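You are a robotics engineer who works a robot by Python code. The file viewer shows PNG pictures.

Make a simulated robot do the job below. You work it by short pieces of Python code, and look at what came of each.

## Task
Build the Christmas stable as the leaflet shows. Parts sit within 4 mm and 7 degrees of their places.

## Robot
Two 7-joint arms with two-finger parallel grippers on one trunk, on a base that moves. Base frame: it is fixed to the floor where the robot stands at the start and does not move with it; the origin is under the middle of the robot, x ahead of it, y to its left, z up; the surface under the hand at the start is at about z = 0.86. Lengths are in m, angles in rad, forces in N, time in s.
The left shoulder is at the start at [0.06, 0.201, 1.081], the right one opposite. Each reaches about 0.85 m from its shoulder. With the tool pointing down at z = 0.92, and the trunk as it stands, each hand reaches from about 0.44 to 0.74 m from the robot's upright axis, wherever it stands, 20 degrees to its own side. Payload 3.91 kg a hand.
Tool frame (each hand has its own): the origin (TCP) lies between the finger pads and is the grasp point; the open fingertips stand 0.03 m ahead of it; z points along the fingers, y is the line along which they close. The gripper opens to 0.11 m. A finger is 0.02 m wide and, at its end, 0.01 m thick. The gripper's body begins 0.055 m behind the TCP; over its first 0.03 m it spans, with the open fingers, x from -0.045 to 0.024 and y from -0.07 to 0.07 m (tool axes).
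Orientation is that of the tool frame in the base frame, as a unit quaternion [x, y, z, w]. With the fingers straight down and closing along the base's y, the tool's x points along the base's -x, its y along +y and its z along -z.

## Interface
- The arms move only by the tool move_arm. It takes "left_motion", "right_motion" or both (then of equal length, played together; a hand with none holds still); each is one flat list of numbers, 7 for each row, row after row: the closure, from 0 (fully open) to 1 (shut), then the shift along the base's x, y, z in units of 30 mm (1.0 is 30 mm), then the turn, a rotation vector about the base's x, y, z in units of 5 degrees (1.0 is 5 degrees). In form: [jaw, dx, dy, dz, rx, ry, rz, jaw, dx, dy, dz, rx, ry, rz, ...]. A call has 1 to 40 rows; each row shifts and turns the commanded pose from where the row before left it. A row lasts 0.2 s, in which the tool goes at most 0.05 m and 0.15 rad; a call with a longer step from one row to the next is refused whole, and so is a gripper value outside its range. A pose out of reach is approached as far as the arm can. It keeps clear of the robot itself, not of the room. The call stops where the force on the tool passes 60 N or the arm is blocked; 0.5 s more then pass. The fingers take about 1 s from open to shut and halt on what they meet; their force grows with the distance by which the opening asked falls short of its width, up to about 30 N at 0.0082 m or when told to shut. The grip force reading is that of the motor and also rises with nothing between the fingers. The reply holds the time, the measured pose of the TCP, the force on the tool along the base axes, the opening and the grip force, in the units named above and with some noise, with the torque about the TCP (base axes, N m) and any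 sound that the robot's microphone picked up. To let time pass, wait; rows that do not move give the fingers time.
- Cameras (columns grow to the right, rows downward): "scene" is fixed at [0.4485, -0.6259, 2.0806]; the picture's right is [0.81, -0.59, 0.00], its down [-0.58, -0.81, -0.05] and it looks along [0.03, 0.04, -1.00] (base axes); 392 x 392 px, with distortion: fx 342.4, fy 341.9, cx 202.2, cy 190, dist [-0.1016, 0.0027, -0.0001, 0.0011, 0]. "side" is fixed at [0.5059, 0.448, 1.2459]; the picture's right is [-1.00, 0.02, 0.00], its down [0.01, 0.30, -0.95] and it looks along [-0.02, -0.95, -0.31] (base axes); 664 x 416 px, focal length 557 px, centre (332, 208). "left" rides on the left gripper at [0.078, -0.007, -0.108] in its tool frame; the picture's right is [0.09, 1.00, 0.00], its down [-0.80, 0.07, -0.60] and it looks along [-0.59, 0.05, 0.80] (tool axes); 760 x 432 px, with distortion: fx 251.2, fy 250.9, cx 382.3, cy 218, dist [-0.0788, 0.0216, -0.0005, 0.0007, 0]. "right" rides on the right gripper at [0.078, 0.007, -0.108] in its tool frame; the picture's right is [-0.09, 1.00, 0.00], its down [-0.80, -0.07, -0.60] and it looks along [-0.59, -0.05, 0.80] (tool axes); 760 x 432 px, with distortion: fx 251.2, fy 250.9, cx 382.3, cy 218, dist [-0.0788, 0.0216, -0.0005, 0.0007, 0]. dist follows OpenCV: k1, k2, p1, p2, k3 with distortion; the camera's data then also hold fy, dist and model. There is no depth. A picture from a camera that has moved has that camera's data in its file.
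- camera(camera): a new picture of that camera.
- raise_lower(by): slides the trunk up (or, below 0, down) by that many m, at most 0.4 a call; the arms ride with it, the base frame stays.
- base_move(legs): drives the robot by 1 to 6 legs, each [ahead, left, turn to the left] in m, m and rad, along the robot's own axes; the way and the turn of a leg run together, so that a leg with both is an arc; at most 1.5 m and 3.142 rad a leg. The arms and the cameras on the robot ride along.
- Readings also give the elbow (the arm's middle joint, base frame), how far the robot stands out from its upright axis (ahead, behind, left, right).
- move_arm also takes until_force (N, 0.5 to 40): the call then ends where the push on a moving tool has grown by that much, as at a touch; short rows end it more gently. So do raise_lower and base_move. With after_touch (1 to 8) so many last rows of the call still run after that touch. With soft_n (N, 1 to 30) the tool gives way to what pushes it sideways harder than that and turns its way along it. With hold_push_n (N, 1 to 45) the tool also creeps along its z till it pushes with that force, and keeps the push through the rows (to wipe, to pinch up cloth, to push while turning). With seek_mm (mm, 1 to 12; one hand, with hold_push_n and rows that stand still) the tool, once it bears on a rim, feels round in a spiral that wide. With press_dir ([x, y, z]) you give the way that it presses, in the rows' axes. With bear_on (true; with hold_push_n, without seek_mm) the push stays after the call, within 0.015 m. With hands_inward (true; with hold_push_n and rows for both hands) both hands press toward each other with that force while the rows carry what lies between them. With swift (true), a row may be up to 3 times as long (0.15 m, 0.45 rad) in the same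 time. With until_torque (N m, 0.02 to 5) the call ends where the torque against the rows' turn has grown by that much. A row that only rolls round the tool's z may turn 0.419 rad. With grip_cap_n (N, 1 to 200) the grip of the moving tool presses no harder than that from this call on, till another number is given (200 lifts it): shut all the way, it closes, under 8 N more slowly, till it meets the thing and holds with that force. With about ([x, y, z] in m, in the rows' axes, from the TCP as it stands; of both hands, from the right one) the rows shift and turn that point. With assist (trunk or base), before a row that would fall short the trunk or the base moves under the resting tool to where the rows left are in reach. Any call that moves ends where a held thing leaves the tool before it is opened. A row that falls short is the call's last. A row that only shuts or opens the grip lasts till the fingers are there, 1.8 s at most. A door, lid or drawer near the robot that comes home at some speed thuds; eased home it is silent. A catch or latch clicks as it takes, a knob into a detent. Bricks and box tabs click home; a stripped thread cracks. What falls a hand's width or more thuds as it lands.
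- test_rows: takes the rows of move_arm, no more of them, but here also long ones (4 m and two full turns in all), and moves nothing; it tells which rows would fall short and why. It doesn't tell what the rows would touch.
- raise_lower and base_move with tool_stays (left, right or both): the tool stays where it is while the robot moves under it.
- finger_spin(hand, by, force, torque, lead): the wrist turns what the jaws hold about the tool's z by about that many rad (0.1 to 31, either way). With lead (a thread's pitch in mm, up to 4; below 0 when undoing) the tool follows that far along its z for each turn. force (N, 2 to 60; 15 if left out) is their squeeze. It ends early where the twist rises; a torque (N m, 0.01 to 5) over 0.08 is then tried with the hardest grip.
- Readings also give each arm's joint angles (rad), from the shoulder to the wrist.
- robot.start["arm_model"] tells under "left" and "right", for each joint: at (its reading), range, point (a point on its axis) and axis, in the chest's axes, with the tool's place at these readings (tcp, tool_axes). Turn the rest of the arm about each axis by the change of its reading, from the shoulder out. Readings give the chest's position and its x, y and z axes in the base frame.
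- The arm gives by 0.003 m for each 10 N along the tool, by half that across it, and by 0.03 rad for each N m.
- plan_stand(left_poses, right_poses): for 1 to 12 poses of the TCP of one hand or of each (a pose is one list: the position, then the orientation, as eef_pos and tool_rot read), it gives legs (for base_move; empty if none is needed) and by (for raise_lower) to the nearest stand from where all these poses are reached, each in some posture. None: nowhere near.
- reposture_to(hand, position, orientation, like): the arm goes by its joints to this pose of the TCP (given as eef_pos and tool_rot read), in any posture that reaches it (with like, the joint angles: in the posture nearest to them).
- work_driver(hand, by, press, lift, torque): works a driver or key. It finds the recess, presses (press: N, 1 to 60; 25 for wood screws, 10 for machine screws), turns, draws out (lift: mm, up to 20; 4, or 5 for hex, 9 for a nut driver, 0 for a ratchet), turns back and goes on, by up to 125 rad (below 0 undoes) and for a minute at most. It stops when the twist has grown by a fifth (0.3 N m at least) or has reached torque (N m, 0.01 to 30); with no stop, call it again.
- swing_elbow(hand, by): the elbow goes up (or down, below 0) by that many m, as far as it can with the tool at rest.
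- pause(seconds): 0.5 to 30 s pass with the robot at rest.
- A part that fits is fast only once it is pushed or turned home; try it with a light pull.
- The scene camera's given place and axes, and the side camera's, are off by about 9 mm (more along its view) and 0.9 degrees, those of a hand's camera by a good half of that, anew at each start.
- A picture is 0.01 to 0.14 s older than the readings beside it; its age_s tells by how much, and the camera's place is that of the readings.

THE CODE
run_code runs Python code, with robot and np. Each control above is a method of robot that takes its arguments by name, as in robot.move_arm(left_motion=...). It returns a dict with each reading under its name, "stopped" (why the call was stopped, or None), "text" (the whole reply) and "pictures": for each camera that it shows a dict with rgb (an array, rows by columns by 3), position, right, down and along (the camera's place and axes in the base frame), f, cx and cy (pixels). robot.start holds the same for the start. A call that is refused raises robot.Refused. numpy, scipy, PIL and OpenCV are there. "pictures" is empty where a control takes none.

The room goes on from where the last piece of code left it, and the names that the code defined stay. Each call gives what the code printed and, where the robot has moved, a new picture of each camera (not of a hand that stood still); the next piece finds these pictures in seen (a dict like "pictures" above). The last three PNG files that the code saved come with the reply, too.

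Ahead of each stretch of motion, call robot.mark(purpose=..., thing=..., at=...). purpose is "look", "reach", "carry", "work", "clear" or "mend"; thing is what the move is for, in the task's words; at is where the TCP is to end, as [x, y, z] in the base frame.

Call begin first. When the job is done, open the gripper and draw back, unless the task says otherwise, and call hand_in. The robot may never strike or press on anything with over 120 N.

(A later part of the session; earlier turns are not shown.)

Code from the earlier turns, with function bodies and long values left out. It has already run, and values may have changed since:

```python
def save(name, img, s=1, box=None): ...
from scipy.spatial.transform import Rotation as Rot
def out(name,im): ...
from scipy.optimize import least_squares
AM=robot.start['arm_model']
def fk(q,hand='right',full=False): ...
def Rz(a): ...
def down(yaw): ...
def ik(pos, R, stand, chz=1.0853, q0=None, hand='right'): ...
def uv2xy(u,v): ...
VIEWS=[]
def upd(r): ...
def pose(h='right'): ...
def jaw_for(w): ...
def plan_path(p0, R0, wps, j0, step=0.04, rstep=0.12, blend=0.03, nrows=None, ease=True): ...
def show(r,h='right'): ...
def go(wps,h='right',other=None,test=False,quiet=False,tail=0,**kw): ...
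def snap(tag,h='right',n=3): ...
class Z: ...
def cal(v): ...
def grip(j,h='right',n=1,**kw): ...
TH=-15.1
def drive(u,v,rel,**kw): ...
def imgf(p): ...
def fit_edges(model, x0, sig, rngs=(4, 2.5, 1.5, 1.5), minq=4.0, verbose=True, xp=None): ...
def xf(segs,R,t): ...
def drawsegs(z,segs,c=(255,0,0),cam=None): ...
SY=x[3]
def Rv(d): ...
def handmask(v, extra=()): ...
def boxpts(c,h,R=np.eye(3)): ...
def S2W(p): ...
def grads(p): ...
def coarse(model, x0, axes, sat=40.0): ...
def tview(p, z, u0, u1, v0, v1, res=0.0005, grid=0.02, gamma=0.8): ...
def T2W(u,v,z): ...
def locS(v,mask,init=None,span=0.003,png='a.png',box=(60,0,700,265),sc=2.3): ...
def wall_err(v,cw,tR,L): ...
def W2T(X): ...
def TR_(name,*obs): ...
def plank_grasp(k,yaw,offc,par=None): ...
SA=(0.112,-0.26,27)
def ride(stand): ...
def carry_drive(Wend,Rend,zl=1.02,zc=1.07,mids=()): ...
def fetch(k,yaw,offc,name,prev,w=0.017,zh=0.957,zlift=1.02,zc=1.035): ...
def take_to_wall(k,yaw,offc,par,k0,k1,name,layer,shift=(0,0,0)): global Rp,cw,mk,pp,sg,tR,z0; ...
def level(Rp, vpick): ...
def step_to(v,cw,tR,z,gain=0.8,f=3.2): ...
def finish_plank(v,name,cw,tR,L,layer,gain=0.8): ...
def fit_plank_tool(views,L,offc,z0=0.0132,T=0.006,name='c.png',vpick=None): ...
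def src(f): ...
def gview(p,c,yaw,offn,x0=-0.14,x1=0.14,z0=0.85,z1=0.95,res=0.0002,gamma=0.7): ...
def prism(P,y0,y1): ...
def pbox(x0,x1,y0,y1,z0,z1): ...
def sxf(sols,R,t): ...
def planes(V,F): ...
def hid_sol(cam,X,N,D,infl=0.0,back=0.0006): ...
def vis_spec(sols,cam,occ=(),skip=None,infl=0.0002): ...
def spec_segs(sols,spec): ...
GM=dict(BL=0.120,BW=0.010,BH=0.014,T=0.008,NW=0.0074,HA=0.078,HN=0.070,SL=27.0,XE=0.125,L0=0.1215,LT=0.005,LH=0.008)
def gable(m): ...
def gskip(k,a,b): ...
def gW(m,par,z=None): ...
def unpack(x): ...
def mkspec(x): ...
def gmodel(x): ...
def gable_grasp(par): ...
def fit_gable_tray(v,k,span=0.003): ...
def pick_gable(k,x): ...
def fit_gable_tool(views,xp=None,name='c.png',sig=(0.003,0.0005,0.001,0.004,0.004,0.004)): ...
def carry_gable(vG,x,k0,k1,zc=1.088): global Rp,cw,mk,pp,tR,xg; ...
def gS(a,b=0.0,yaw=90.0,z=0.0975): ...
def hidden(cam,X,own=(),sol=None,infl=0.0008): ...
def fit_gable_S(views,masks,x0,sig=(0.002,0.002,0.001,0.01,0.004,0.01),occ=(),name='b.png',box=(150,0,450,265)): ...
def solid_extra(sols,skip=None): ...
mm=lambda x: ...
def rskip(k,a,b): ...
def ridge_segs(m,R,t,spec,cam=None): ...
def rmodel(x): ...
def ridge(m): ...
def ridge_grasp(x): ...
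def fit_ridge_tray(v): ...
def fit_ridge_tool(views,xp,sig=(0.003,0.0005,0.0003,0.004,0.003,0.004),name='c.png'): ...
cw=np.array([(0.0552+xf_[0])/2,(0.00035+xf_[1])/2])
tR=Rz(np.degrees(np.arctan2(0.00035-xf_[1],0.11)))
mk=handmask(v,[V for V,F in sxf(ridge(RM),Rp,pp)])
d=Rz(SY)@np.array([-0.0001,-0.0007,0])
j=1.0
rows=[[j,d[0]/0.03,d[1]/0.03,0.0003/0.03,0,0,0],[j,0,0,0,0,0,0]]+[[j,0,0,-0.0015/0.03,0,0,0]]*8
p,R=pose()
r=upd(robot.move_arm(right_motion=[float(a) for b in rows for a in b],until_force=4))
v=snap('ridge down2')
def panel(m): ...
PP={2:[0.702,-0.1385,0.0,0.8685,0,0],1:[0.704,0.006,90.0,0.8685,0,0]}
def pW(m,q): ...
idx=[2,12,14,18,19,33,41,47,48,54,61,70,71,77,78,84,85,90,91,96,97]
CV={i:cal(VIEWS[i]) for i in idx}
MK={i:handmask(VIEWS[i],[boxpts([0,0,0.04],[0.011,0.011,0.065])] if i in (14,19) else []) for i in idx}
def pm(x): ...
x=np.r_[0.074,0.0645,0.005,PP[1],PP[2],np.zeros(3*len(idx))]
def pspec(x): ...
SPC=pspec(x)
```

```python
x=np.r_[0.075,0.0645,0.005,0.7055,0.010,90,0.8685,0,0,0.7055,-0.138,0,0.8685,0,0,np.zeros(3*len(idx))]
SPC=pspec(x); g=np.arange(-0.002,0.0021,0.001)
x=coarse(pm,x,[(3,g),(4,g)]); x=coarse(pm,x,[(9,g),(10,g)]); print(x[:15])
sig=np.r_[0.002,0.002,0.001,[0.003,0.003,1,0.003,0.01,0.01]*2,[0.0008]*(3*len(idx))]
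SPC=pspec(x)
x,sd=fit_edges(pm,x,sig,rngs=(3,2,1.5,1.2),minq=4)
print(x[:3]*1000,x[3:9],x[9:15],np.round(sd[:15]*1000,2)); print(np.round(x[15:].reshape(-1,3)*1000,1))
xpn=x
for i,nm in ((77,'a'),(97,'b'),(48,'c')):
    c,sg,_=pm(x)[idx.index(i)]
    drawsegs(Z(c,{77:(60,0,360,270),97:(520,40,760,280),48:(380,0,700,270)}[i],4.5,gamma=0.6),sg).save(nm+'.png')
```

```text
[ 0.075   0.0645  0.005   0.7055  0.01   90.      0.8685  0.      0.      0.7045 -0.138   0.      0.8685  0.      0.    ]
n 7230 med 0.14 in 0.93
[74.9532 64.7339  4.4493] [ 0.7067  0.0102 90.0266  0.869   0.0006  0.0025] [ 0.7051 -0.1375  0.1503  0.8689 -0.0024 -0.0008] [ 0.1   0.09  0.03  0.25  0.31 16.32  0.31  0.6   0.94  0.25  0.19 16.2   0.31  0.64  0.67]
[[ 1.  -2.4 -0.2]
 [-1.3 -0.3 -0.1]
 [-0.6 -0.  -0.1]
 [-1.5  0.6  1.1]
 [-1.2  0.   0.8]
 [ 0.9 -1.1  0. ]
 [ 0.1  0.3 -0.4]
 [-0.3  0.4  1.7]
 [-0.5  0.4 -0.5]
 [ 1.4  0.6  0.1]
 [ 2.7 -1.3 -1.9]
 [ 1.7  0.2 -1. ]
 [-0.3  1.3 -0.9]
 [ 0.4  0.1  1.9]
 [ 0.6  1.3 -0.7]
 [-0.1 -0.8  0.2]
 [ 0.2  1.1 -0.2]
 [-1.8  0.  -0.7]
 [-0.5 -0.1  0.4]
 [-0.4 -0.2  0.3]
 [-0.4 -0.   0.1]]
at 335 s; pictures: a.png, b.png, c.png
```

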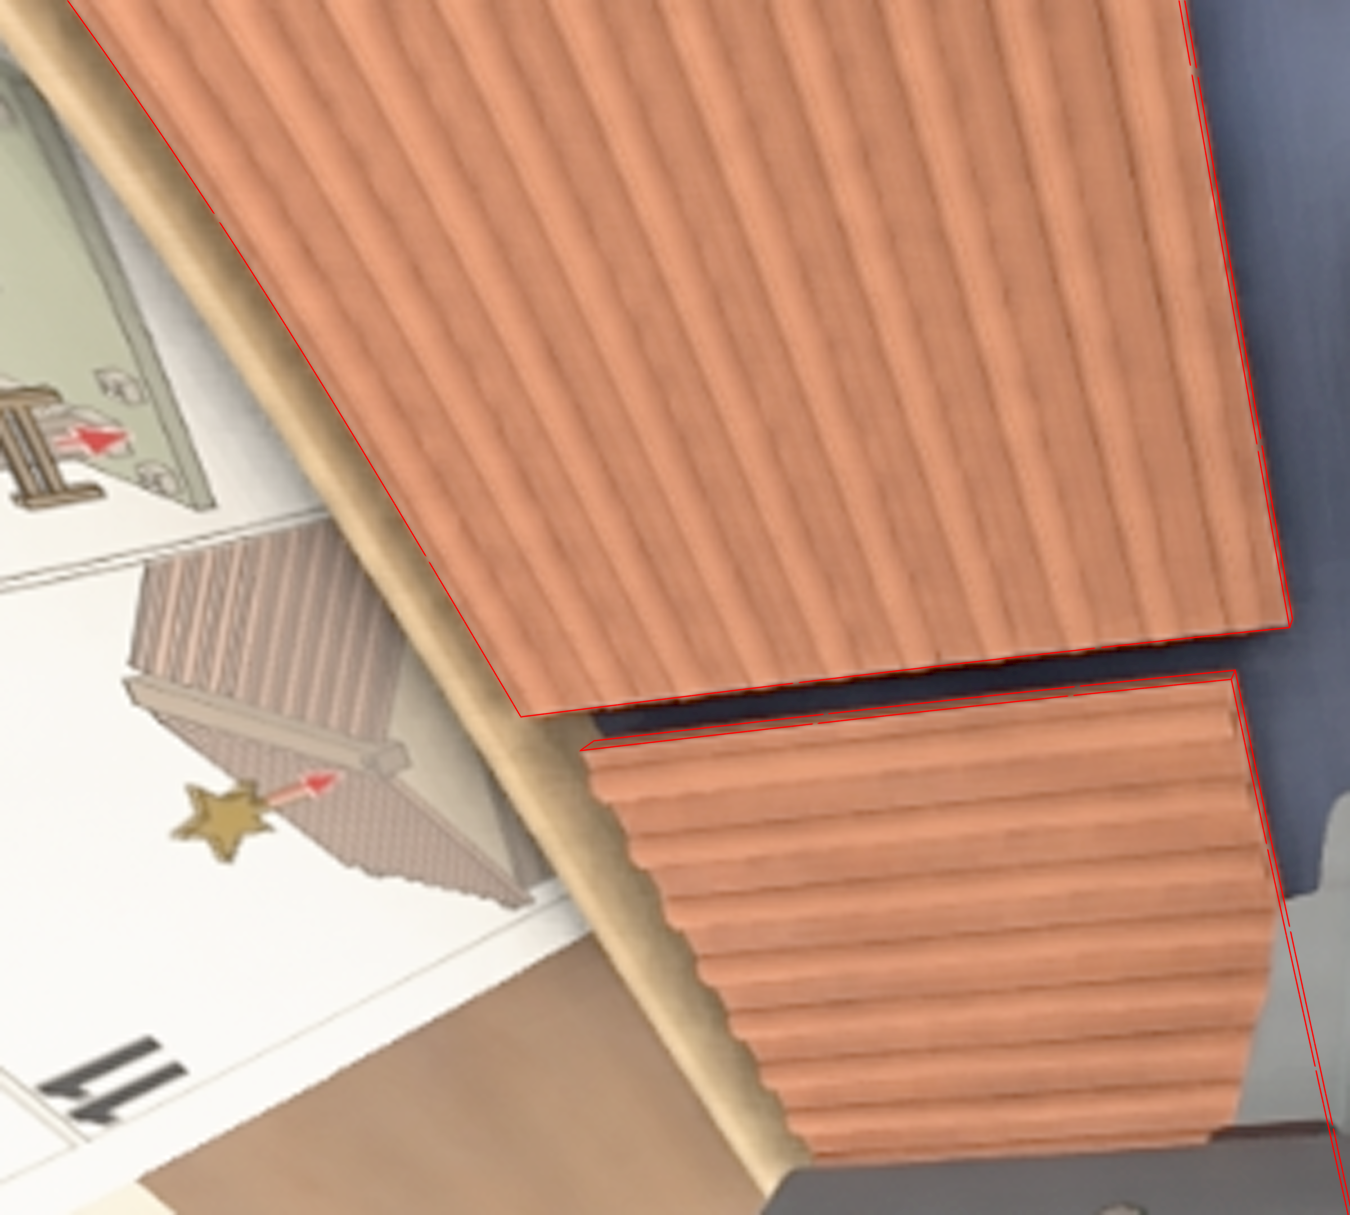

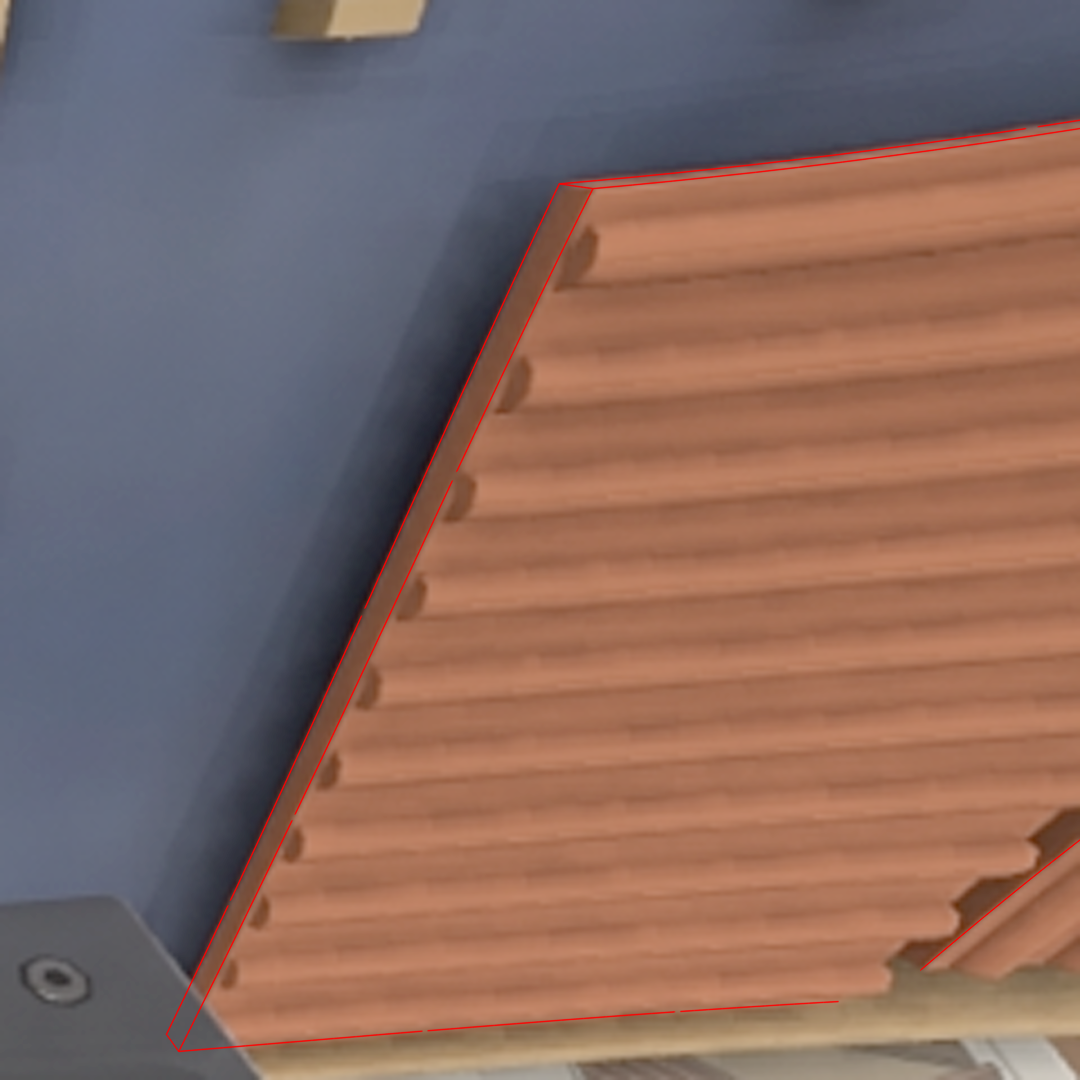

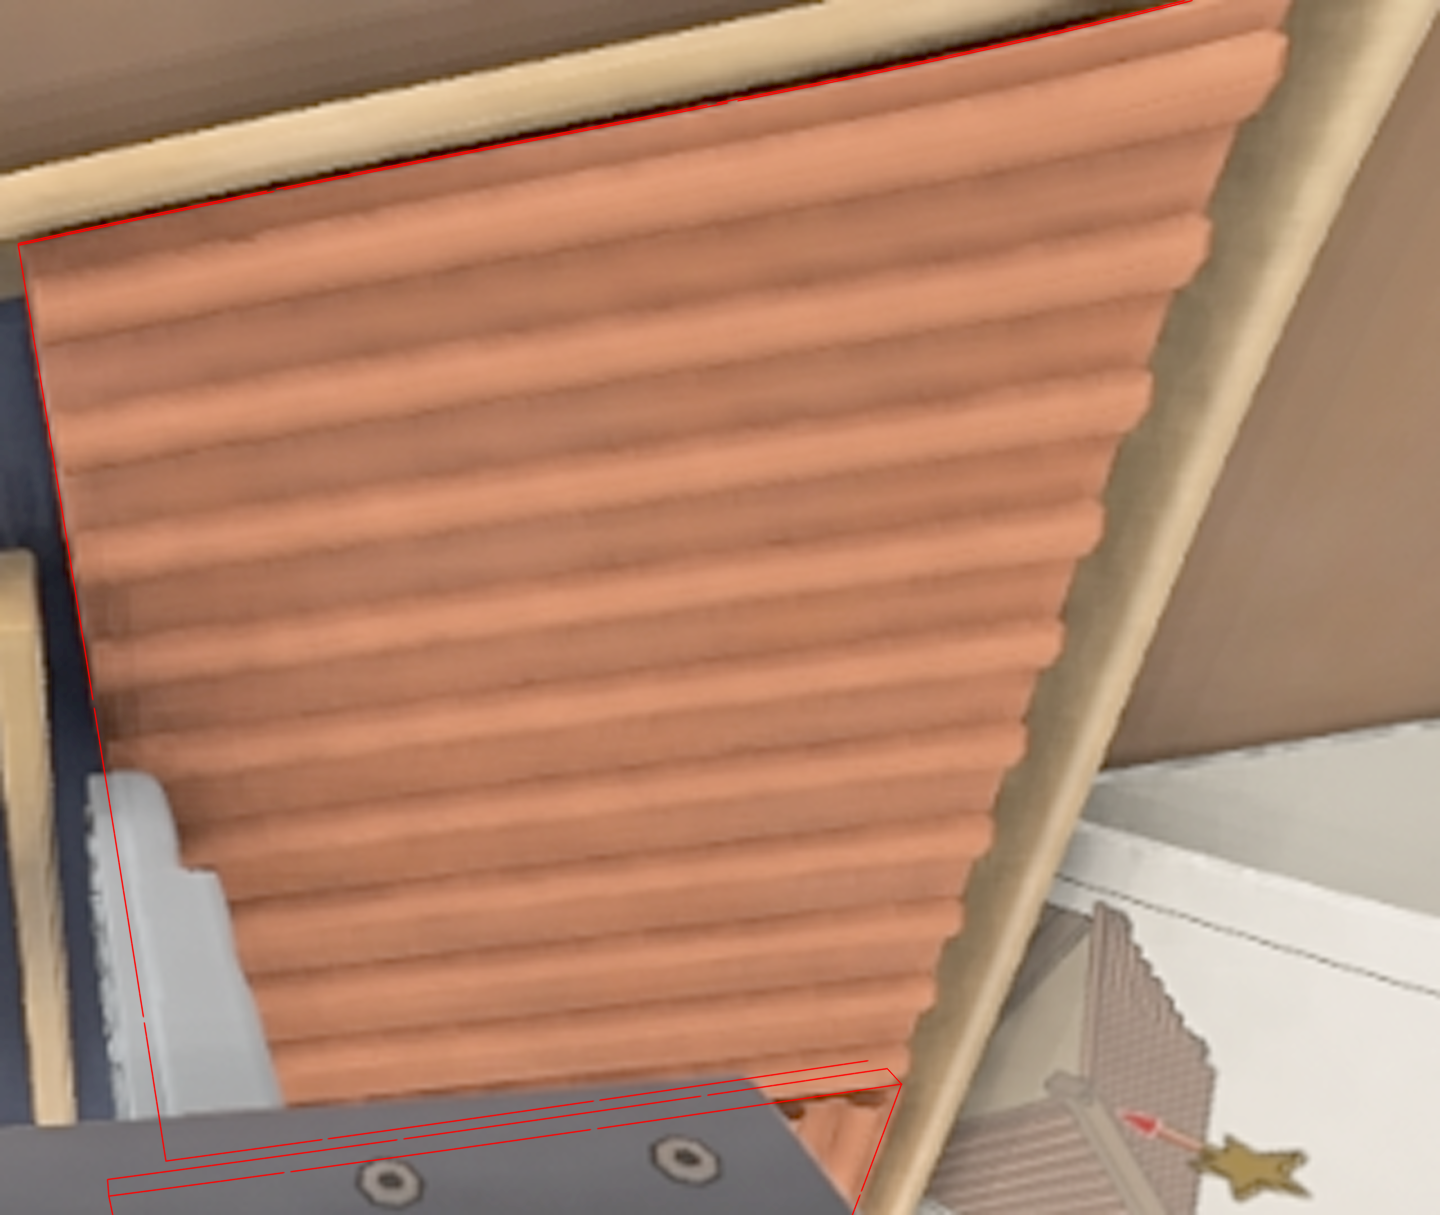

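```python
PM_=dict(A=0.075,B=0.0647,T=0.0045); PP={1:list(xpn[3:9]),2:list(xpn[9:15])}
out('a.png',np.hstack([tview(cal(VIEWS[i]),0.8613,0.76,0.81,v0,v0+0.06,res=0.00015,grid=0.01,gamma=0.6) for i,v0 in ((96,-0.3),(18,-0.26),(77,-0.1),(28,-0.32))]))
out('b.png',np.hstack([tview(cal(VIEWS[i]),0.8613,0.58,0.64,0.07,0.11,res=0.00012,grid=0.01,gamma=0.6) for i in (47,48,69,68)]))
out('c.png',np.hstack([tview(cal(VIEWS[i]),0.879,0.62,0.68,0.07,0.11,res=0.00012,grid=0.01,gamma=0.6) for i in (47,48,2,84)]))
for k,a in AM['right'].items():
    print(k,np.round(np.array(a,float),3).tolist())
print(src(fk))
```

```text
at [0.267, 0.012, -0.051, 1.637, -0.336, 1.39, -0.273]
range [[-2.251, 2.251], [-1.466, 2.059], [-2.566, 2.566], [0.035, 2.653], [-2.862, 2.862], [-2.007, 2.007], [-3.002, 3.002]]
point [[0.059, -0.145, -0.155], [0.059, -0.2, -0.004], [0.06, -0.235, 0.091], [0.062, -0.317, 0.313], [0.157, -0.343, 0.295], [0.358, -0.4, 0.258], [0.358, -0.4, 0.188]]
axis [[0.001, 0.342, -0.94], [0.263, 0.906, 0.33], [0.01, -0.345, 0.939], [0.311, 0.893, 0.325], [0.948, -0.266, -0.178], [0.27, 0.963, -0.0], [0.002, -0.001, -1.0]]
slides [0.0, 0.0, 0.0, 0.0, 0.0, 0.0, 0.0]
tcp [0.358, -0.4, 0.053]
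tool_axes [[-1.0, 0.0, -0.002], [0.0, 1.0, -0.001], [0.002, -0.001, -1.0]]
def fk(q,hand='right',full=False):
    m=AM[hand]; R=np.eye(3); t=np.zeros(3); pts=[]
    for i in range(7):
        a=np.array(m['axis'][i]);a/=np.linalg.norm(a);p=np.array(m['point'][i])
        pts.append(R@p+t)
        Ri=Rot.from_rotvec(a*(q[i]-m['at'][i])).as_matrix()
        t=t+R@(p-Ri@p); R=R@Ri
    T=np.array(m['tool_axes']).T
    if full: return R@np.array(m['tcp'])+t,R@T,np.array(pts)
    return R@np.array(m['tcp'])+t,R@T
at 335 s; pictures: a.png, b.png, c.png
```

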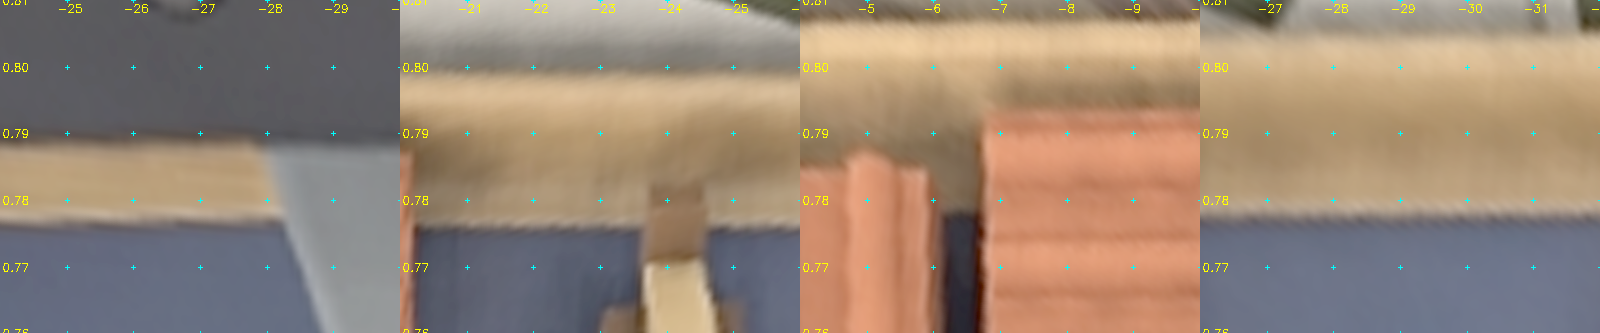

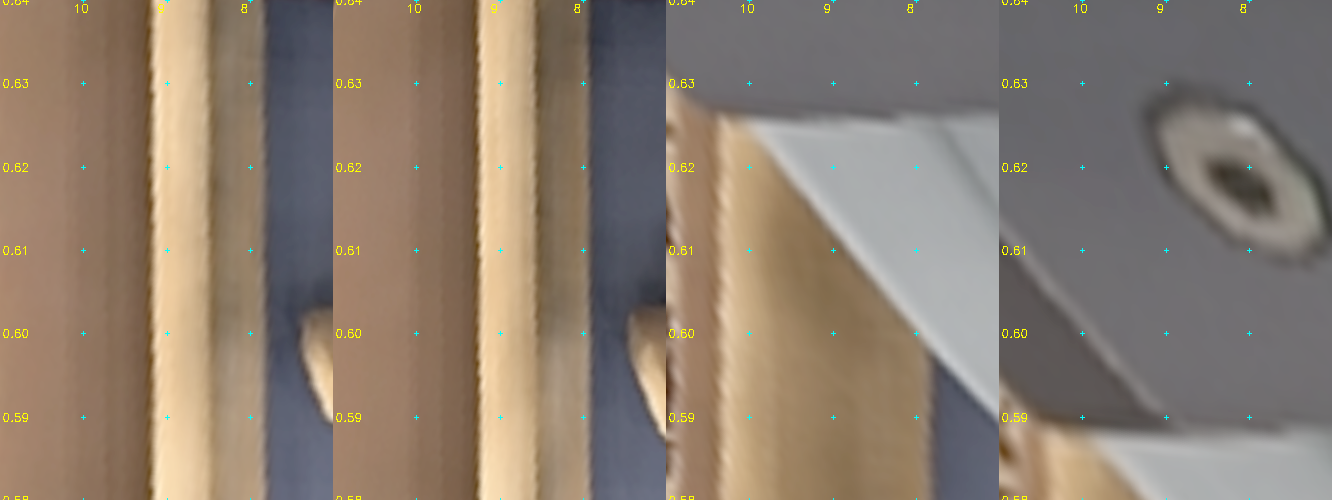

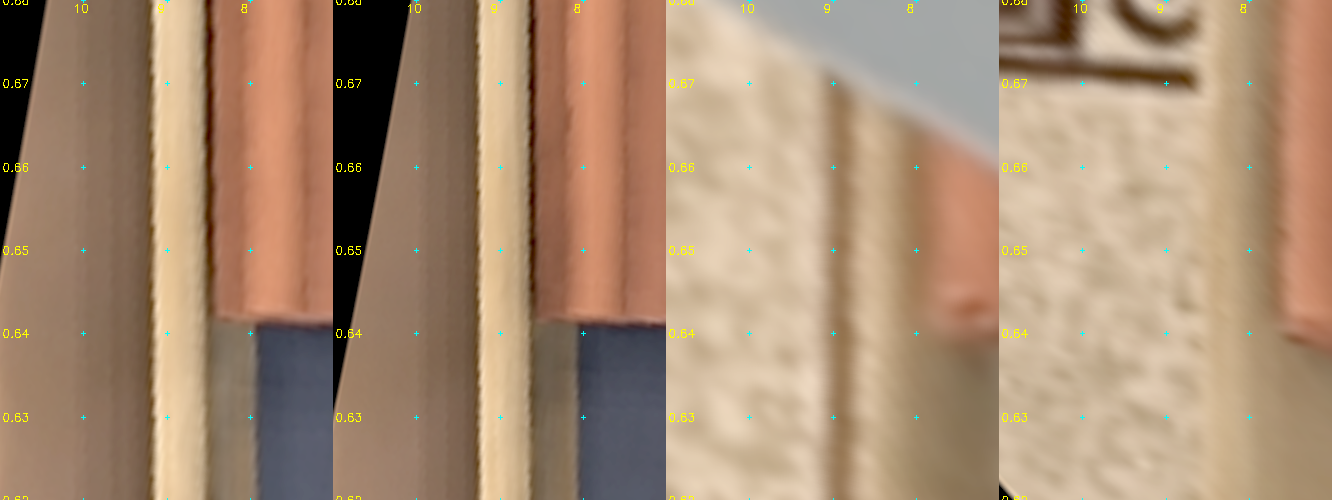

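```python
TIP=0.0335
def scoopR(head,pitch,cs):
    # head: world heading (deg) of the pointing direction; pitch below level; cs=+1 camera on the left, -1 on the right
    h=np.array([np.cos(np.radians(head)),np.sin(np.radians(head)),0]); t=np.radians(pitch)
    z=h*np.cos(t)-np.array([0,0,1.])*np.sin(t); x=cs*np.array([-h[1],h[0],0]); return np.c_[x,np.cross(z,x),z]
def roofR(side,cs):
    # side=+1 left panel, -1 right panel; in S
    a=np.radians(28); z=np.array([1.,0,0]); x=cs*np.array([0,np.cos(a),-side*np.sin(a)]); return np.c_[x,np.cross(z,x),z]
def roof_mid(side,B=0.0647):
    a=np.radians(28); e=np.array([0,side*np.cos(a),-np.sin(a)]); n=np.array([0,side*np.sin(a),np.cos(a)])
    lug=np.array([0,side*GM['L0'],0.0977+GM['HA']-(GM['L0']-GM['NW'])*np.tan(a)])
    return lug-e*B,e,n
print(roof_mid(1))
def interp(keys,n=6):
    o=[]
    for (p0,R0),(p1,R1) in zip(keys[:-1],keys[1:]):
        w=Rot.from_matrix(R1@R0.T).as_rotvec()
        for t in np.linspace(0,1,n,endpoint=False): o.append((np.array(p0)+(np.array(p1)-p0)*t,Rot.from_rotvec(w*t).as_matrix()@R0))
    return o+[keys[-1]]
lo,hi=np.array(AM['right']['range']).T
def evalpath(keys,stand,chz=1.083,q0=None,verbose=False):
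    st=(*uv2xy(*stand[:2]),stand[2]+TH); q=np.array(AM['right']['at']) if q0 is None else q0; Q=[];err=0
    for p,R in interp(keys):
        q,e=ik(p,R,st,chz,q); Q.append(q); err=max(err,e)
    Q=np.array(Q); mar=np.minimum(Q-lo,hi-Q).min(0)
    if verbose: print(np.round(Q[::6],2))
    return err,mar,np.abs(np.diff(Q,axis=0)).max(),np.abs(Q[:,5]).min()
def keys_for(k,side,cs):
    if k==2: head=TH; E=T2W(0.630,-0.1375,0.869)
    else: head=TH+90; E=T2W(0.7067,-0.0648,0.869)
    R0=scoopR(head,62,cs); R1=scoopR(head,35,cs); h=Rz(head)[:,0]
    m,e,n=roof_mid(side); Wp=S2W(m+np.array([-0.0965,0,0])); Rw=Rz(SY)@roofR(side,cs)
    return [(T2W(0.62,-0.3,1.05),down(TH+(0 if k==2 else 90)-cs*90)),(E-R0[:,2]*TIP,R0),(E+h*0.03+[0,0,0.086]-R1[:,2]*0.02,R1),(T2W(0.63,-0.42,1.1),scoopR(TH,40,cs)),(Wp+[0,0,0.06],Rw),(Wp,Rw)]
for stand in [SA,(0.05,-0.3,27),(0.03,-0.3,10),(0.08,-0.26,10)]:
    for k,side in ((2,-1),(1,1)):
        for cs in (1,-1):
            err,mar,jump,w5=evalpath(keys_for(k,side,cs),stand)
            print(stand,'P%d'%k,'side',side,'cs',cs,'err %.4f'%err,'margins',np.round(mar,2),'jump %.2f'%jump,'min|q6| %.2f'%w5)
```

```text
(array([0.    , 0.0671, 0.1443]), array([ 0.    ,  0.8829, -0.4695]), array([0.    , 0.4695, 0.8829]))
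(0.112, -0.26, 27) P2 side -1 cs 1 err 0.0001 margins [0.29 0.69 0.05 0.32 1.23 0.88 0.05] jump 0.57 min|q6| 0.02
(0.112, -0.26, 27) P2 side -1 cs -1 err 0.0000 margins [1.38 0.38 0.74 0.32 0.6  0.84 2.11] jump 0.37 min|q6| 0.07
(0.112, -0.26, 27) P1 side 1 cs 1 err 0.0002 margins [0.84 0.44 0.82 0.31 1.19 0.86 1.5 ] jump 0.72 min|q6| 0.05
(0.112, -0.26, 27) P1 side 1 cs -1 err 0.0002 margins [0.87 1.01 1.62 0.31 1.78 0.36 0.33] jump 0.67 min|q6| 0.04
(0.05, -0.3, 27) P2 side -1 cs 1 err 0.0001 margins [0.92 0.67 0.17 0.49 1.26 0.82 0.09] jump 0.28 min|q6| 0.00
(0.05, -0.3, 27) P2 side -1 cs -1 err 0.0001 margins [1.28 0.25 0.95 0.49 0.34 0.75 2.11] jump 0.49 min|q6| 0.01
(0.05, -0.3, 27) P1 side 1 cs 1 err 0.0002 margins [1.47 0.92 1.74 0.44 1.23 0.51 1.27] jump 0.89 min|q6| 0.00
(0.05, -0.3, 27) P1 side 1 cs -1 err 0.0001 margins [0.75 0.85 0.11 0.44 1.72 0.7  0.31] jump 0.98 min|q6| 0.00
(0.03, -0.3, 10) P2 side -1 cs 1 err 0.0001 margins [1.11 0.67 1.52 0.7  1.82 0.67 0.05] jump 0.30 min|q6| 0.06
(0.03, -0.3, 10) P2 side -1 cs -1 err 0.0003 margins [0.54 0.78 1.04 0.7  0.05 0.61 2.06] jump 1.01 min|q6| 0.05
(0.03, -0.3, 10) P1 side 1 cs 1 err 0.0086 margins [1.2  0.42 1.34 0.05 2.05 0.65 1.35] jump 0.69 min|q6| 0.05
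(0.03, -0.3, 10) P1 side 1 cs -1 err 0.0085 margins [1.24 0.41 1.42 0.05 2.1  0.56 0.17] jump 0.69 min|q6| 0.04
(0.08, -0.26, 10) P2 side -1 cs 1 err 0.0001 margins [0.97 0.7  1.24 0.55 1.7  0.68 0.05] jump 0.52 min|q6| 0.00
(0.08, -0.26, 10) P2 side -1 cs -1 err 0.0004 margins [0.35 0.81 1.03 0.56 0.05 0.71 2.1 ] jump 1.88 min|q6| 0.01
(0.08, -0.26, 10) P1 side 1 cs 1 err 0.0003 margins [1.36 0.77 2.03 0.51 1.19 0.76 1.44] jump 0.98 min|q6| 0.02
(0.08, -0.26, 10) P1 side 1 cs -1 err 0.0001 margins [1.04 0.7  1.2  0.51 1.99 0.52 0.31] jump 0.69 min|q6| 0.00
at 335 s; pictures: none, as the robot has not moved
```

```python
qs=[(i,np.round(VIEWS[i]['q'],2)) for i in (68,69,77,47,84,98) ]; print(qs)
def keys_for(k,side,cs):
    if k==2: head=TH; E=T2W(0.630,-0.1375,0.869)
    else: head=TH+90; E=T2W(0.7067,-0.0648,0.869)
    R0=scoopR(head,62,cs); R1=scoopR(head,35,cs); h=Rz(head)[:,0]
    m,e,n=roof_mid(side); Wp=S2W(m+np.array([-0.0965,0,0])); Rw=Rz(SY)@roofR(side,cs)
    return [(T2W(0.62,-0.3,1.05),down(TH+(0 if k==2 else 90)-cs*90)),(E-R0[:,2]*TIP,R0),(E+h*0.03+[0,0,0.086]-R1[:,2]*0.02,R1),(T2W(0.62,-0.3,1.1),scoopR(TH+(0 if k==2 else 45),65,cs)),(T2W(0.6,-0.52,1.12),scoopR(TH,55,cs)),(Wp+[0,0,0.07],Rw),(Wp,Rw)]
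print(down(TH-90)[:,0],scoopR(TH,90,1)[:,0])
for stand in [SA]:
    for k,side,cs in ((2,-1,-1),(2,1,-1),(2,-1,1),(2,1,1),(1,1,1),(1,-1,1)):
        err,mar,jump,w5=evalpath(keys_for(k,side,cs),stand,q0=np.array(VIEWS[77]['q']),verbose=True)
        print(stand,'P%d'%k,'side',side,'cs',cs,'err %.4f'%err,'margins',np.round(mar,2),'jump %.2f'%jump,'min|q6| %.2f'%w5)
```

```text
[(68, array([-0.67,  0.72, -0.09,  1.78, -0.31,  0.87,  1.3 ])), (69, array([-0.56,  0.98, -0.12,  1.44, -0.29,  0.92,  1.16])), (77, array([-0.3 ,  0.92,  0.17,  1.35, -0.53,  1.1 , -0.38])), (47, array([-0.65,  1.16, -0.52,  1.  ,  0.15,  1.19,  2.46])), (84, array([-0.53,  1.11, -0.11,  0.9 , -0.22,  1.3 ,  0.96])), (98, array([ 0.3 ,  0.42, -0.33,  1.1 , -0.16,  1.44, -0.16]))]
[0.2605 0.9655 0.    ] [0.2605 0.9655 0.    ]
[[ 0.05  0.29  0.06  1.74 -0.4   1.15 -0.92]
 [-0.54  0.81 -0.29  1.89 -1.19  0.5   0.27]
 [-0.8   0.84 -0.5   2.   -1.8   0.68  0.95]
 [-0.54  0.07 -0.41  1.95 -0.72  0.9  -0.64]
 [-0.39 -0.51 -0.66  2.09 -0.91  0.86 -1.11]
 [-0.88 -1.42 -1.11  1.31 -0.49  0.58 -2.29]
 [-0.86 -1.42 -1.35  1.3  -0.05  0.54 -2.72]]
(0.112, -0.26, 27) P2 side -1 cs -1 err 0.0001 margins [1.37 0.05 1.21 0.55 1.06 0.85 0.28] jump 0.45 min|q6| 0.49
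[[ 0.05  0.29  0.06  1.74 -0.4   1.15 -0.92]
 [-0.54  0.81 -0.29  1.89 -1.19  0.5   0.27]
 [-0.8   0.84 -0.5   2.   -1.8   0.68  0.95]
 [-0.54  0.07 -0.41  1.95 -0.72  0.9  -0.64]
 [-0.39 -0.51 -0.66  2.09 -0.91  0.86 -1.11]
 [-0.63 -0.88 -1.6   1.85 -1.7  -0.47 -1.6 ]
 [-0.72 -1.05 -1.72  1.84 -1.71 -0.48 -1.78]]
(0.112, -0.26, 27) P2 side 1 cs -1 err 0.0001 margins [1.45 0.41 0.85 0.49 1.06 0.85 1.22] jump 0.38 min|q6| 0.16
[[-0.41  0.32 -0.52  1.74 -0.21  1.11  2.05]
 [-0.88  0.97 -0.76  1.89 -0.35  0.25  2.75]
 [-1.27  1.32 -1.21  2.   -0.25 -0.02  2.95]
 [-1.33  0.19 -1.3   1.95 -0.51  0.81  2.33]
 [-0.84 -0.74 -0.79  2.09 -1.21  1.19  2.24]
 [-0.88 -1.42 -1.11  1.31 -0.49  0.58  0.85]
 [-0.86 -1.42 -1.35  1.3  -0.05  0.54  0.42]]
(0.112, -0.26, 27) P2 side -1 cs 1 err 0.0001 margins [0.92 0.05 1.22 0.55 1.48 0.82 0.05] jump 0.45 min|q6| 0.02
[[-0.41  0.32 -0.52  1.74 -0.21  1.11  2.05]
 [-0.88  0.97 -0.76  1.89 -0.35  0.25  2.75]
 [-1.27  1.32 -1.21  2.   -0.25 -0.02  2.95]
 [-1.33  0.19 -1.3   1.95 -0.51  0.81  2.33]
 [-0.84 -0.74 -0.79  2.09 -1.21  1.19  2.24]
 [-0.74 -1.42 -1.17  1.85 -0.95  0.2   0.43]
 [-0.73 -1.42 -1.41  1.84  0.38  0.15 -0.98]]
(0.112, -0.26, 27) P2 side 1 cs 1 err 0.0003 margins [0.92 0.05 1.16 0.49 1.08 0.82 0.05] jump 0.87 min|q6| 0.02
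[[-0.15  0.29 -0.18  1.74 -0.33  1.13  0.58]
 [ 0.05  0.94  0.1   1.34  0.02  0.65  0.42]
 [ 0.4   0.94  0.56  1.43  0.25  0.51  0.07]
 [ 0.14  0.01  0.08  1.93 -0.24  0.79  1.26]
 [ 0.45 -0.35 -0.14  2.09 -0.34  0.61  1.54]
 [-0.73 -1.41 -1.18  1.85 -0.91  0.19  0.39]
 [-0.73 -1.42 -1.41  1.84  0.38  0.15 -0.98]]
(0.112, -0.26, 27) P1 side 1 cs 1 err 0.0002 margins [1.52 0.05 1.16 0.49 1.95 0.88 1.46] jump 0.36 min|q6| 0.00
[[-0.15  0.29 -0.18  1.74 -0.33  1.13  0.58]
 [ 0.05  0.94  0.1   1.34  0.02  0.65  0.42]
 [ 0.4   0.94  0.56  1.43  0.25  0.51  0.07]
 [ 0.14  0.01  0.08  1.93 -0.24  0.79  1.26]
 [ 0.45 -0.35 -0.14  2.09 -0.34  0.61  1.54]
 [-0.84 -1.32 -1.25  1.31 -0.19  0.54  0.66]
 [-0.86 -1.42 -1.35  1.3  -0.05  0.54  0.42]]
(0.112, -0.26, 27) P1 side -1 cs 1 err 0.0000 margins [1.39 0.05 1.22 0.56 2.52 0.88 1.46] jump 0.45 min|q6| 0.35
at 335 s; pictures: none, as the robot has not moved
```

```python
qmid=np.array(AM['right']['at']); 
def ik2(pos,R,stand,chz,q0):
    Rc=Rz(stand[2]); c=np.array([stand[0],stand[1],chz]); pl=Rc.T@(np.array(pos)-c); Rl=Rc.T@R
    def f(q):
        p,Rq=fk(q); mar=np.minimum(q-lo,hi-q)
        return np.r_[(p-pl),0.2*Rot.from_matrix(Rq@Rl.T).as_rotvec(),0.002*(q-q0),0.0004*(q-qmid)[:4],0.004*np.maximum(0.5-mar,0)]
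    s=least_squares(f,np.clip(q0,lo+0.051,hi-0.051),bounds=(lo+0.05,hi-0.05)); return s.x,np.linalg.norm(s.fun[:6])
def evalpath(keys,stand,chz=1.083,q0=None,verbose=False,n=6):
    st=(*uv2xy(*stand[:2]),stand[2]+TH); q=np.array(AM['right']['at']) if q0 is None else q0; Q=[];err=0
    for p,R in interp(keys,n):
        q,e=ik2(p,R,st,chz,q); Q.append(q); err=max(err,e)
    Q=np.array(Q); mar=np.minimum(Q-lo,hi-Q).min(0)
    if verbose: print(np.round(Q[::n],2))
    return err,mar,np.abs(np.diff(Q,axis=0)).max(),Q
def place_keys(side,cs):
    m,e,n=roof_mid(side); Wp=S2W(m+np.array([-0.0965,0,0])); Rw=Rz(SY)@roofR(side,cs)
    return [(T2W(0.6,-0.52,1.12),scoopR(TH,65,cs)),(Wp+[0,0,0.07],Rw),(Wp,Rw)]
for stand in [(0.112,-0.26,0),(0.112,-0.26,-15),(0.06,-0.33,0),(0.03,-0.42,0),(0.0,-0.42,27),(0.0,-0.5,10),(0.06,-0.4,-15)]:
    for side,cs in ((-1,-1),(1,-1),(-1,1),(1,1)):
        err,mar,jump,Q=evalpath(place_keys(side,cs),stand,n=8)
        print(stand,'side',side,'cs',cs,'err %.4f'%err,'minmar %.2f'%mar.min(),'jump %.2f'%jump,np.round(Q[-1],2))
```

```text
(0.112, -0.26, 0) side -1 cs -1 err 0.0002 minmar 0.18 jump 0.64 [ 1.62  1.41  1.68  1.32 -0.32  0.36 -2.53]
(0.112, -0.26, 0) side 1 cs -1 err 0.0004 minmar 0.66 jump 0.73 [ 1.14  0.63  0.43  1.8  -1.1  -0.91 -1.9 ]
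(0.112, -0.26, 0) side -1 cs 1 err 0.0001 minmar 0.83 jump 0.54 [ 0.96  0.75 -0.04  1.32  1.86  1.1  -0.41]
(0.112, -0.26, 0) side 1 cs 1 err 0.0009 minmar 0.58 jump 1.15 [ 0.57  0.61 -0.33  1.8  -0.94 -1.22  1.45]
(0.112, -0.26, -15) side -1 cs -1 err 0.0000 minmar 0.47 jump 0.28 [ 1.2   1.43  1.56  1.19 -0.33  0.33 -2.53]
(0.112, -0.26, -15) side 1 cs -1 err 0.0000 minmar 0.81 jump 0.26 [ 0.41  0.74 -0.07  1.66 -0.95 -1.   -1.78]
(0.112, -0.26, -15) side -1 cs 1 err 0.0001 minmar 0.88 jump 0.38 [ 1.15  1.18  1.15  1.19  0.78  0.4  -0.15]
(0.112, -0.26, -15) side 1 cs 1 err 0.0001 minmar 0.81 jump 0.25 [ 0.52  0.74  0.07  1.66 -0.98 -0.94  1.31]
(0.06, -0.33, 0) side -1 cs -1 err 0.0001 minmar 0.58 jump 0.47 [ 1.51  1.39  1.6   1.43 -0.41  0.13 -2.42]
(0.06, -0.33, 0) side 1 cs -1 err 0.0003 minmar 0.18 jump 0.76 [ 1.44  1.73  1.81  1.82 -2.53  0.42 -1.59]
(0.06, -0.33, 0) side -1 cs 1 err 0.0001 minmar 0.71 jump 0.63 [1.51 1.34 1.54 1.43 0.08 0.12 0.28]
(0.06, -0.33, 0) side 1 cs 1 err 0.0001 minmar 0.71 jump 0.37 [ 0.19  0.71 -0.56  1.82 -0.68 -1.22  1.44]
(0.03, -0.42, 0) side -1 cs -1 err 0.0000 minmar 0.85 jump 0.25 [ 0.67  0.71  0.04  1.6  -0.89 -0.93 -0.84]
(0.03, -0.42, 0) side 1 cs -1 err 0.0002 minmar 0.05 jump 0.66 [ 1.21  1.93  1.88  1.88 -2.81  0.65 -1.54]
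(0.03, -0.42, 0) side -1 cs 1 err 0.0001 minmar 0.78 jump 0.45 [ 0.88  0.74  0.35  1.6  -0.95 -0.81  2.18]
(0.03, -0.42, 0) side 1 cs 1 err 0.0001 minmar 0.71 jump 0.36 [-0.2   0.86 -0.79  1.88 -0.38 -1.24  1.47]
(0.0, -0.42, 27) side -1 cs -1 err 0.0022 minmar 0.05 jump 1.62 [ 2.06  1.4   1.72  1.64 -0.29 -0.02 -2.51]
(0.0, -0.42, 27) side 1 cs -1 err 0.0006 minmar 0.05 jump 1.35 [ 1.84  1.85  2.    1.98 -2.65  0.56 -1.55]
(0.0, -0.42, 27) side -1 cs 1 err 0.0004 minmar 0.57 jump 1.33 [ 0.93  0.62 -0.47  1.64  2.29  1.28 -0.53]
(0.0, -0.42, 27) side 1 cs 1 err 0.0035 minmar 0.05 jump 1.81 [ 1.84  1.85  2.    1.98 -2.65  0.56  1.59]
(0.0, -0.5, 10) side -1 cs -1 err 0.0003 minmar 0.19 jump 0.78 [ 1.47  1.77  1.91  1.76 -2.6   0.47 -0.62]
(0.0, -0.5, 10) side 1 cs -1 err 0.0163 minmar 0.05 jump 1.32 [ 1.23  2.01  2.    1.94 -2.81  0.79 -1.64]
(0.0, -0.5, 10) side -1 cs 1 err 0.0001 minmar 0.56 jump 0.25 [ 0.39  0.67 -0.41  1.76 -0.62 -1.12  2.34]
(0.0, -0.5, 10) side 1 cs 1 err 0.0001 minmar 0.61 jump 0.41 [-0.36  0.99 -1.03  1.96 -0.15 -1.27  1.6 ]
(0.06, -0.4, -15) side -1 cs -1 err 0.0000 minmar 0.95 jump 0.24 [ 0.52  0.85  0.22  1.48 -0.98 -0.78 -0.88]
(0.06, -0.4, -15) side 1 cs -1 err 0.0001 minmar 0.05 jump 0.63 [ 0.96  1.89  1.76  1.78 -2.81  0.58 -1.47]
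(0.06, -0.4, -15) side -1 cs 1 err 0.0001 minmar 0.95 jump 0.39 [ 0.88  1.02  0.83  1.48 -1.09 -0.46  1.94]
(0.06, -0.4, -15) side 1 cs 1 err 0.0001 minmar 0.81 jump 0.28 [-0.28  0.91 -0.58  1.78 -0.43 -1.13  1.38]
at 335 s; pictures: none, as the robot has not moved
```

```python
out('a.png',np.hstack([tview(cal(VIEWS[i]),0.871,0.47,0.66,-0.22,-0.05,res=0.00025,grid=0.01,gamma=0.7) for i in (84,77)]))
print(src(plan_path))
print(np.round(FING,4) if 'FING' in globals() else '', TIP)
```

```text
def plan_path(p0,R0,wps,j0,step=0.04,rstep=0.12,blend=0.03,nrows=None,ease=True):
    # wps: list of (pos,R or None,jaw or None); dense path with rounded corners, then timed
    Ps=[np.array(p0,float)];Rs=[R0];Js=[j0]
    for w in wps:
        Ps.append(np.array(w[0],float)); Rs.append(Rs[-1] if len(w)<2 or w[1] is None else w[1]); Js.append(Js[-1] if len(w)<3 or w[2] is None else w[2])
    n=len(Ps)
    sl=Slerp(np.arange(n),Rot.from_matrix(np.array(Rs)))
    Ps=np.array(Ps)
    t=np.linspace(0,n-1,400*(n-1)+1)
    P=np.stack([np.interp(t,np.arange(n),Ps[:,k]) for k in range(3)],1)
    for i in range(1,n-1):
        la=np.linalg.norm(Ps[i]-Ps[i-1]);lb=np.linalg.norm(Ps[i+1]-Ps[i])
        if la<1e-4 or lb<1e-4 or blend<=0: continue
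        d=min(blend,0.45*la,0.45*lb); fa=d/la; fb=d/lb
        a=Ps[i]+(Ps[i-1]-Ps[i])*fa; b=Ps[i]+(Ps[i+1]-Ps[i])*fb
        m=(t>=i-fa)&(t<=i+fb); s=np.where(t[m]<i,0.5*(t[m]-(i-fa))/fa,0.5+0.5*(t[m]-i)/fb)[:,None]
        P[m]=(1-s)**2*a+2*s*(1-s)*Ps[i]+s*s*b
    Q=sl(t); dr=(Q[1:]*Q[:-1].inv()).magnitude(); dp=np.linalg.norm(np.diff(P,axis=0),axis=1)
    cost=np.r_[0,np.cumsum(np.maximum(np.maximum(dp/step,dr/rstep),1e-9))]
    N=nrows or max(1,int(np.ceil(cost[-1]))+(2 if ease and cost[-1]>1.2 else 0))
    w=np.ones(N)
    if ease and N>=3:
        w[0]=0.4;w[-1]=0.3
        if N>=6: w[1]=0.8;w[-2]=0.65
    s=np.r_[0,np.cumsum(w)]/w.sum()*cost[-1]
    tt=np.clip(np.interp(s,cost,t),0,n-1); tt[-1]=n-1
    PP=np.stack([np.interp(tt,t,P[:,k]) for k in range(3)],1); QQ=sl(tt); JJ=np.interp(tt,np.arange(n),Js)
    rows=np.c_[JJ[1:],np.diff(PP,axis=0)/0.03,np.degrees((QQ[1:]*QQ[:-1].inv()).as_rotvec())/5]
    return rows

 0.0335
at 335 s; pictures: a.png
```

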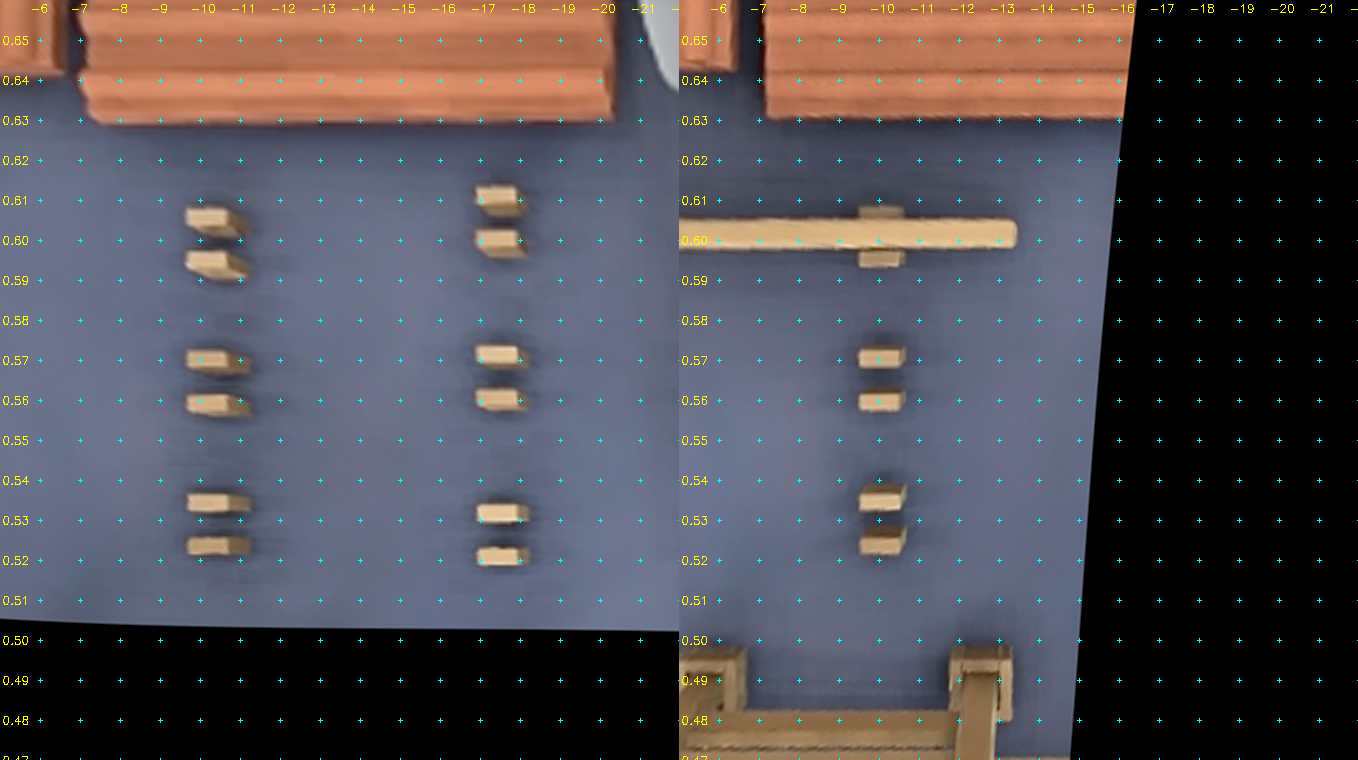

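```python
def tcp_for(A,R,w,cs): return np.array(A)-R[:,2]*TIP+cs*R[:,1]*w/2
def tipA(p,R,w,cs): return p+R[:,2]*TIP-cs*R[:,1]*w/2
WS=0.080; cs=-1; head=TH+PP[2][2]
R0=scoopR(head,72,cs); Ah=T2W(0.630-0.006,-0.1375,0.8613+0.022); g=tcp_for(Ah,R0,WS,cs); print(W2T(g))
p,R=pose(); g0=g-ride(SA)
wp=[([p[0],p[1],1.117],None,None),([p[0]+0.003,p[1]+0.04,1.12],None,None),([g0[0],g0[1]-0.1,1.07],Rv(Rot.from_matrix(R0@R.T).as_rotvec()*0.8)@R,jaw_for(WS)),([g0[0],g0[1],1.02],R0,None)]
t=go(wp,test=True); assert 'every row' in t['text']
robot.mark(purpose='clear',thing='ridge beam',at=[float(p[0]),float(p[1]),1.117])
grip(jaw_for(0.026))
vrr=snap('ridge released')
robot.mark(purpose='reach',thing='roof panel',at=[float(a) for a in g])
go(wp,step=0.045,blend=0.012)
drive(*SA)
t=go([(g,R0,None)],test=True); assert 'every row' in t['text']
go([(g,R0,None)],step=0.03,tail=2)
v=snap('before P2'); print(v['q'])
save('b.png',v['rgb'],2.2,(0,0,760,330))
```

```text
[ 0.6517 -0.1374  0.9275]
17 rows: every row is in reach
right t 335.9 stop None pos [ 0.514  -0.9763  1.0863] yaw -12.86 tilt [0.03 0.23] F [0.02, -0.24, 0.06] T [-0.01, 0.02, 0.03] w 0.0263 g 0.0
   >> right joints allow a turn about the tool's z of: [3.665, -2.967]
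view 102 ridge released cam in tool [ 0.0769  0.0063 -0.1086]
right t 340.4 stop None pos [ 0.5196 -0.5877  1.0192] yaw 75.14 tilt [ -4.39 -17.32] F [0.1, -0.3, 1.3] T [0.0, 0.02, 0.02] w 0.0795 g 0.1
   >> right joints allow a turn about the tool's z of: [4.712, -2.793]
right t 342.7 stop None pos [ 0.5967 -0.3037  1.02  ] yaw 75.15 tilt [ -4.32 -17.41] F [-0.7, 0.0, -0.9] T [-0.02, 0.02, -0.03] w 0.0795 g 0.0
base [0.044, -0.2822, 0.207] uv [ 0.116 -0.261] rel 27.0 chest [0.0484, -0.296, 1.0856] 11.724582748345886 [0.592, 0.287, 0.397, 0.321]
5 rows: every row is in reach
right t 345.1 stop None pos [ 0.5913 -0.3033  0.9274] yaw 75.25 tilt [ -4.21 -17.33] F [-0.09, 0.03, -0.37] T [-0.03, -0.04, -0.01] w 0.0795 g 0.1
   >> right joints allow a turn about the tool's z of: [4.712, -2.967]
view 103 before P2 cam in tool [ 0.0773  0.0046 -0.1074]
[-0.344, 0.777, -0.087, 1.689, -0.82, 0.698, -0.227]
at 345 s; pictures: scene, right, left, side, b.png
```

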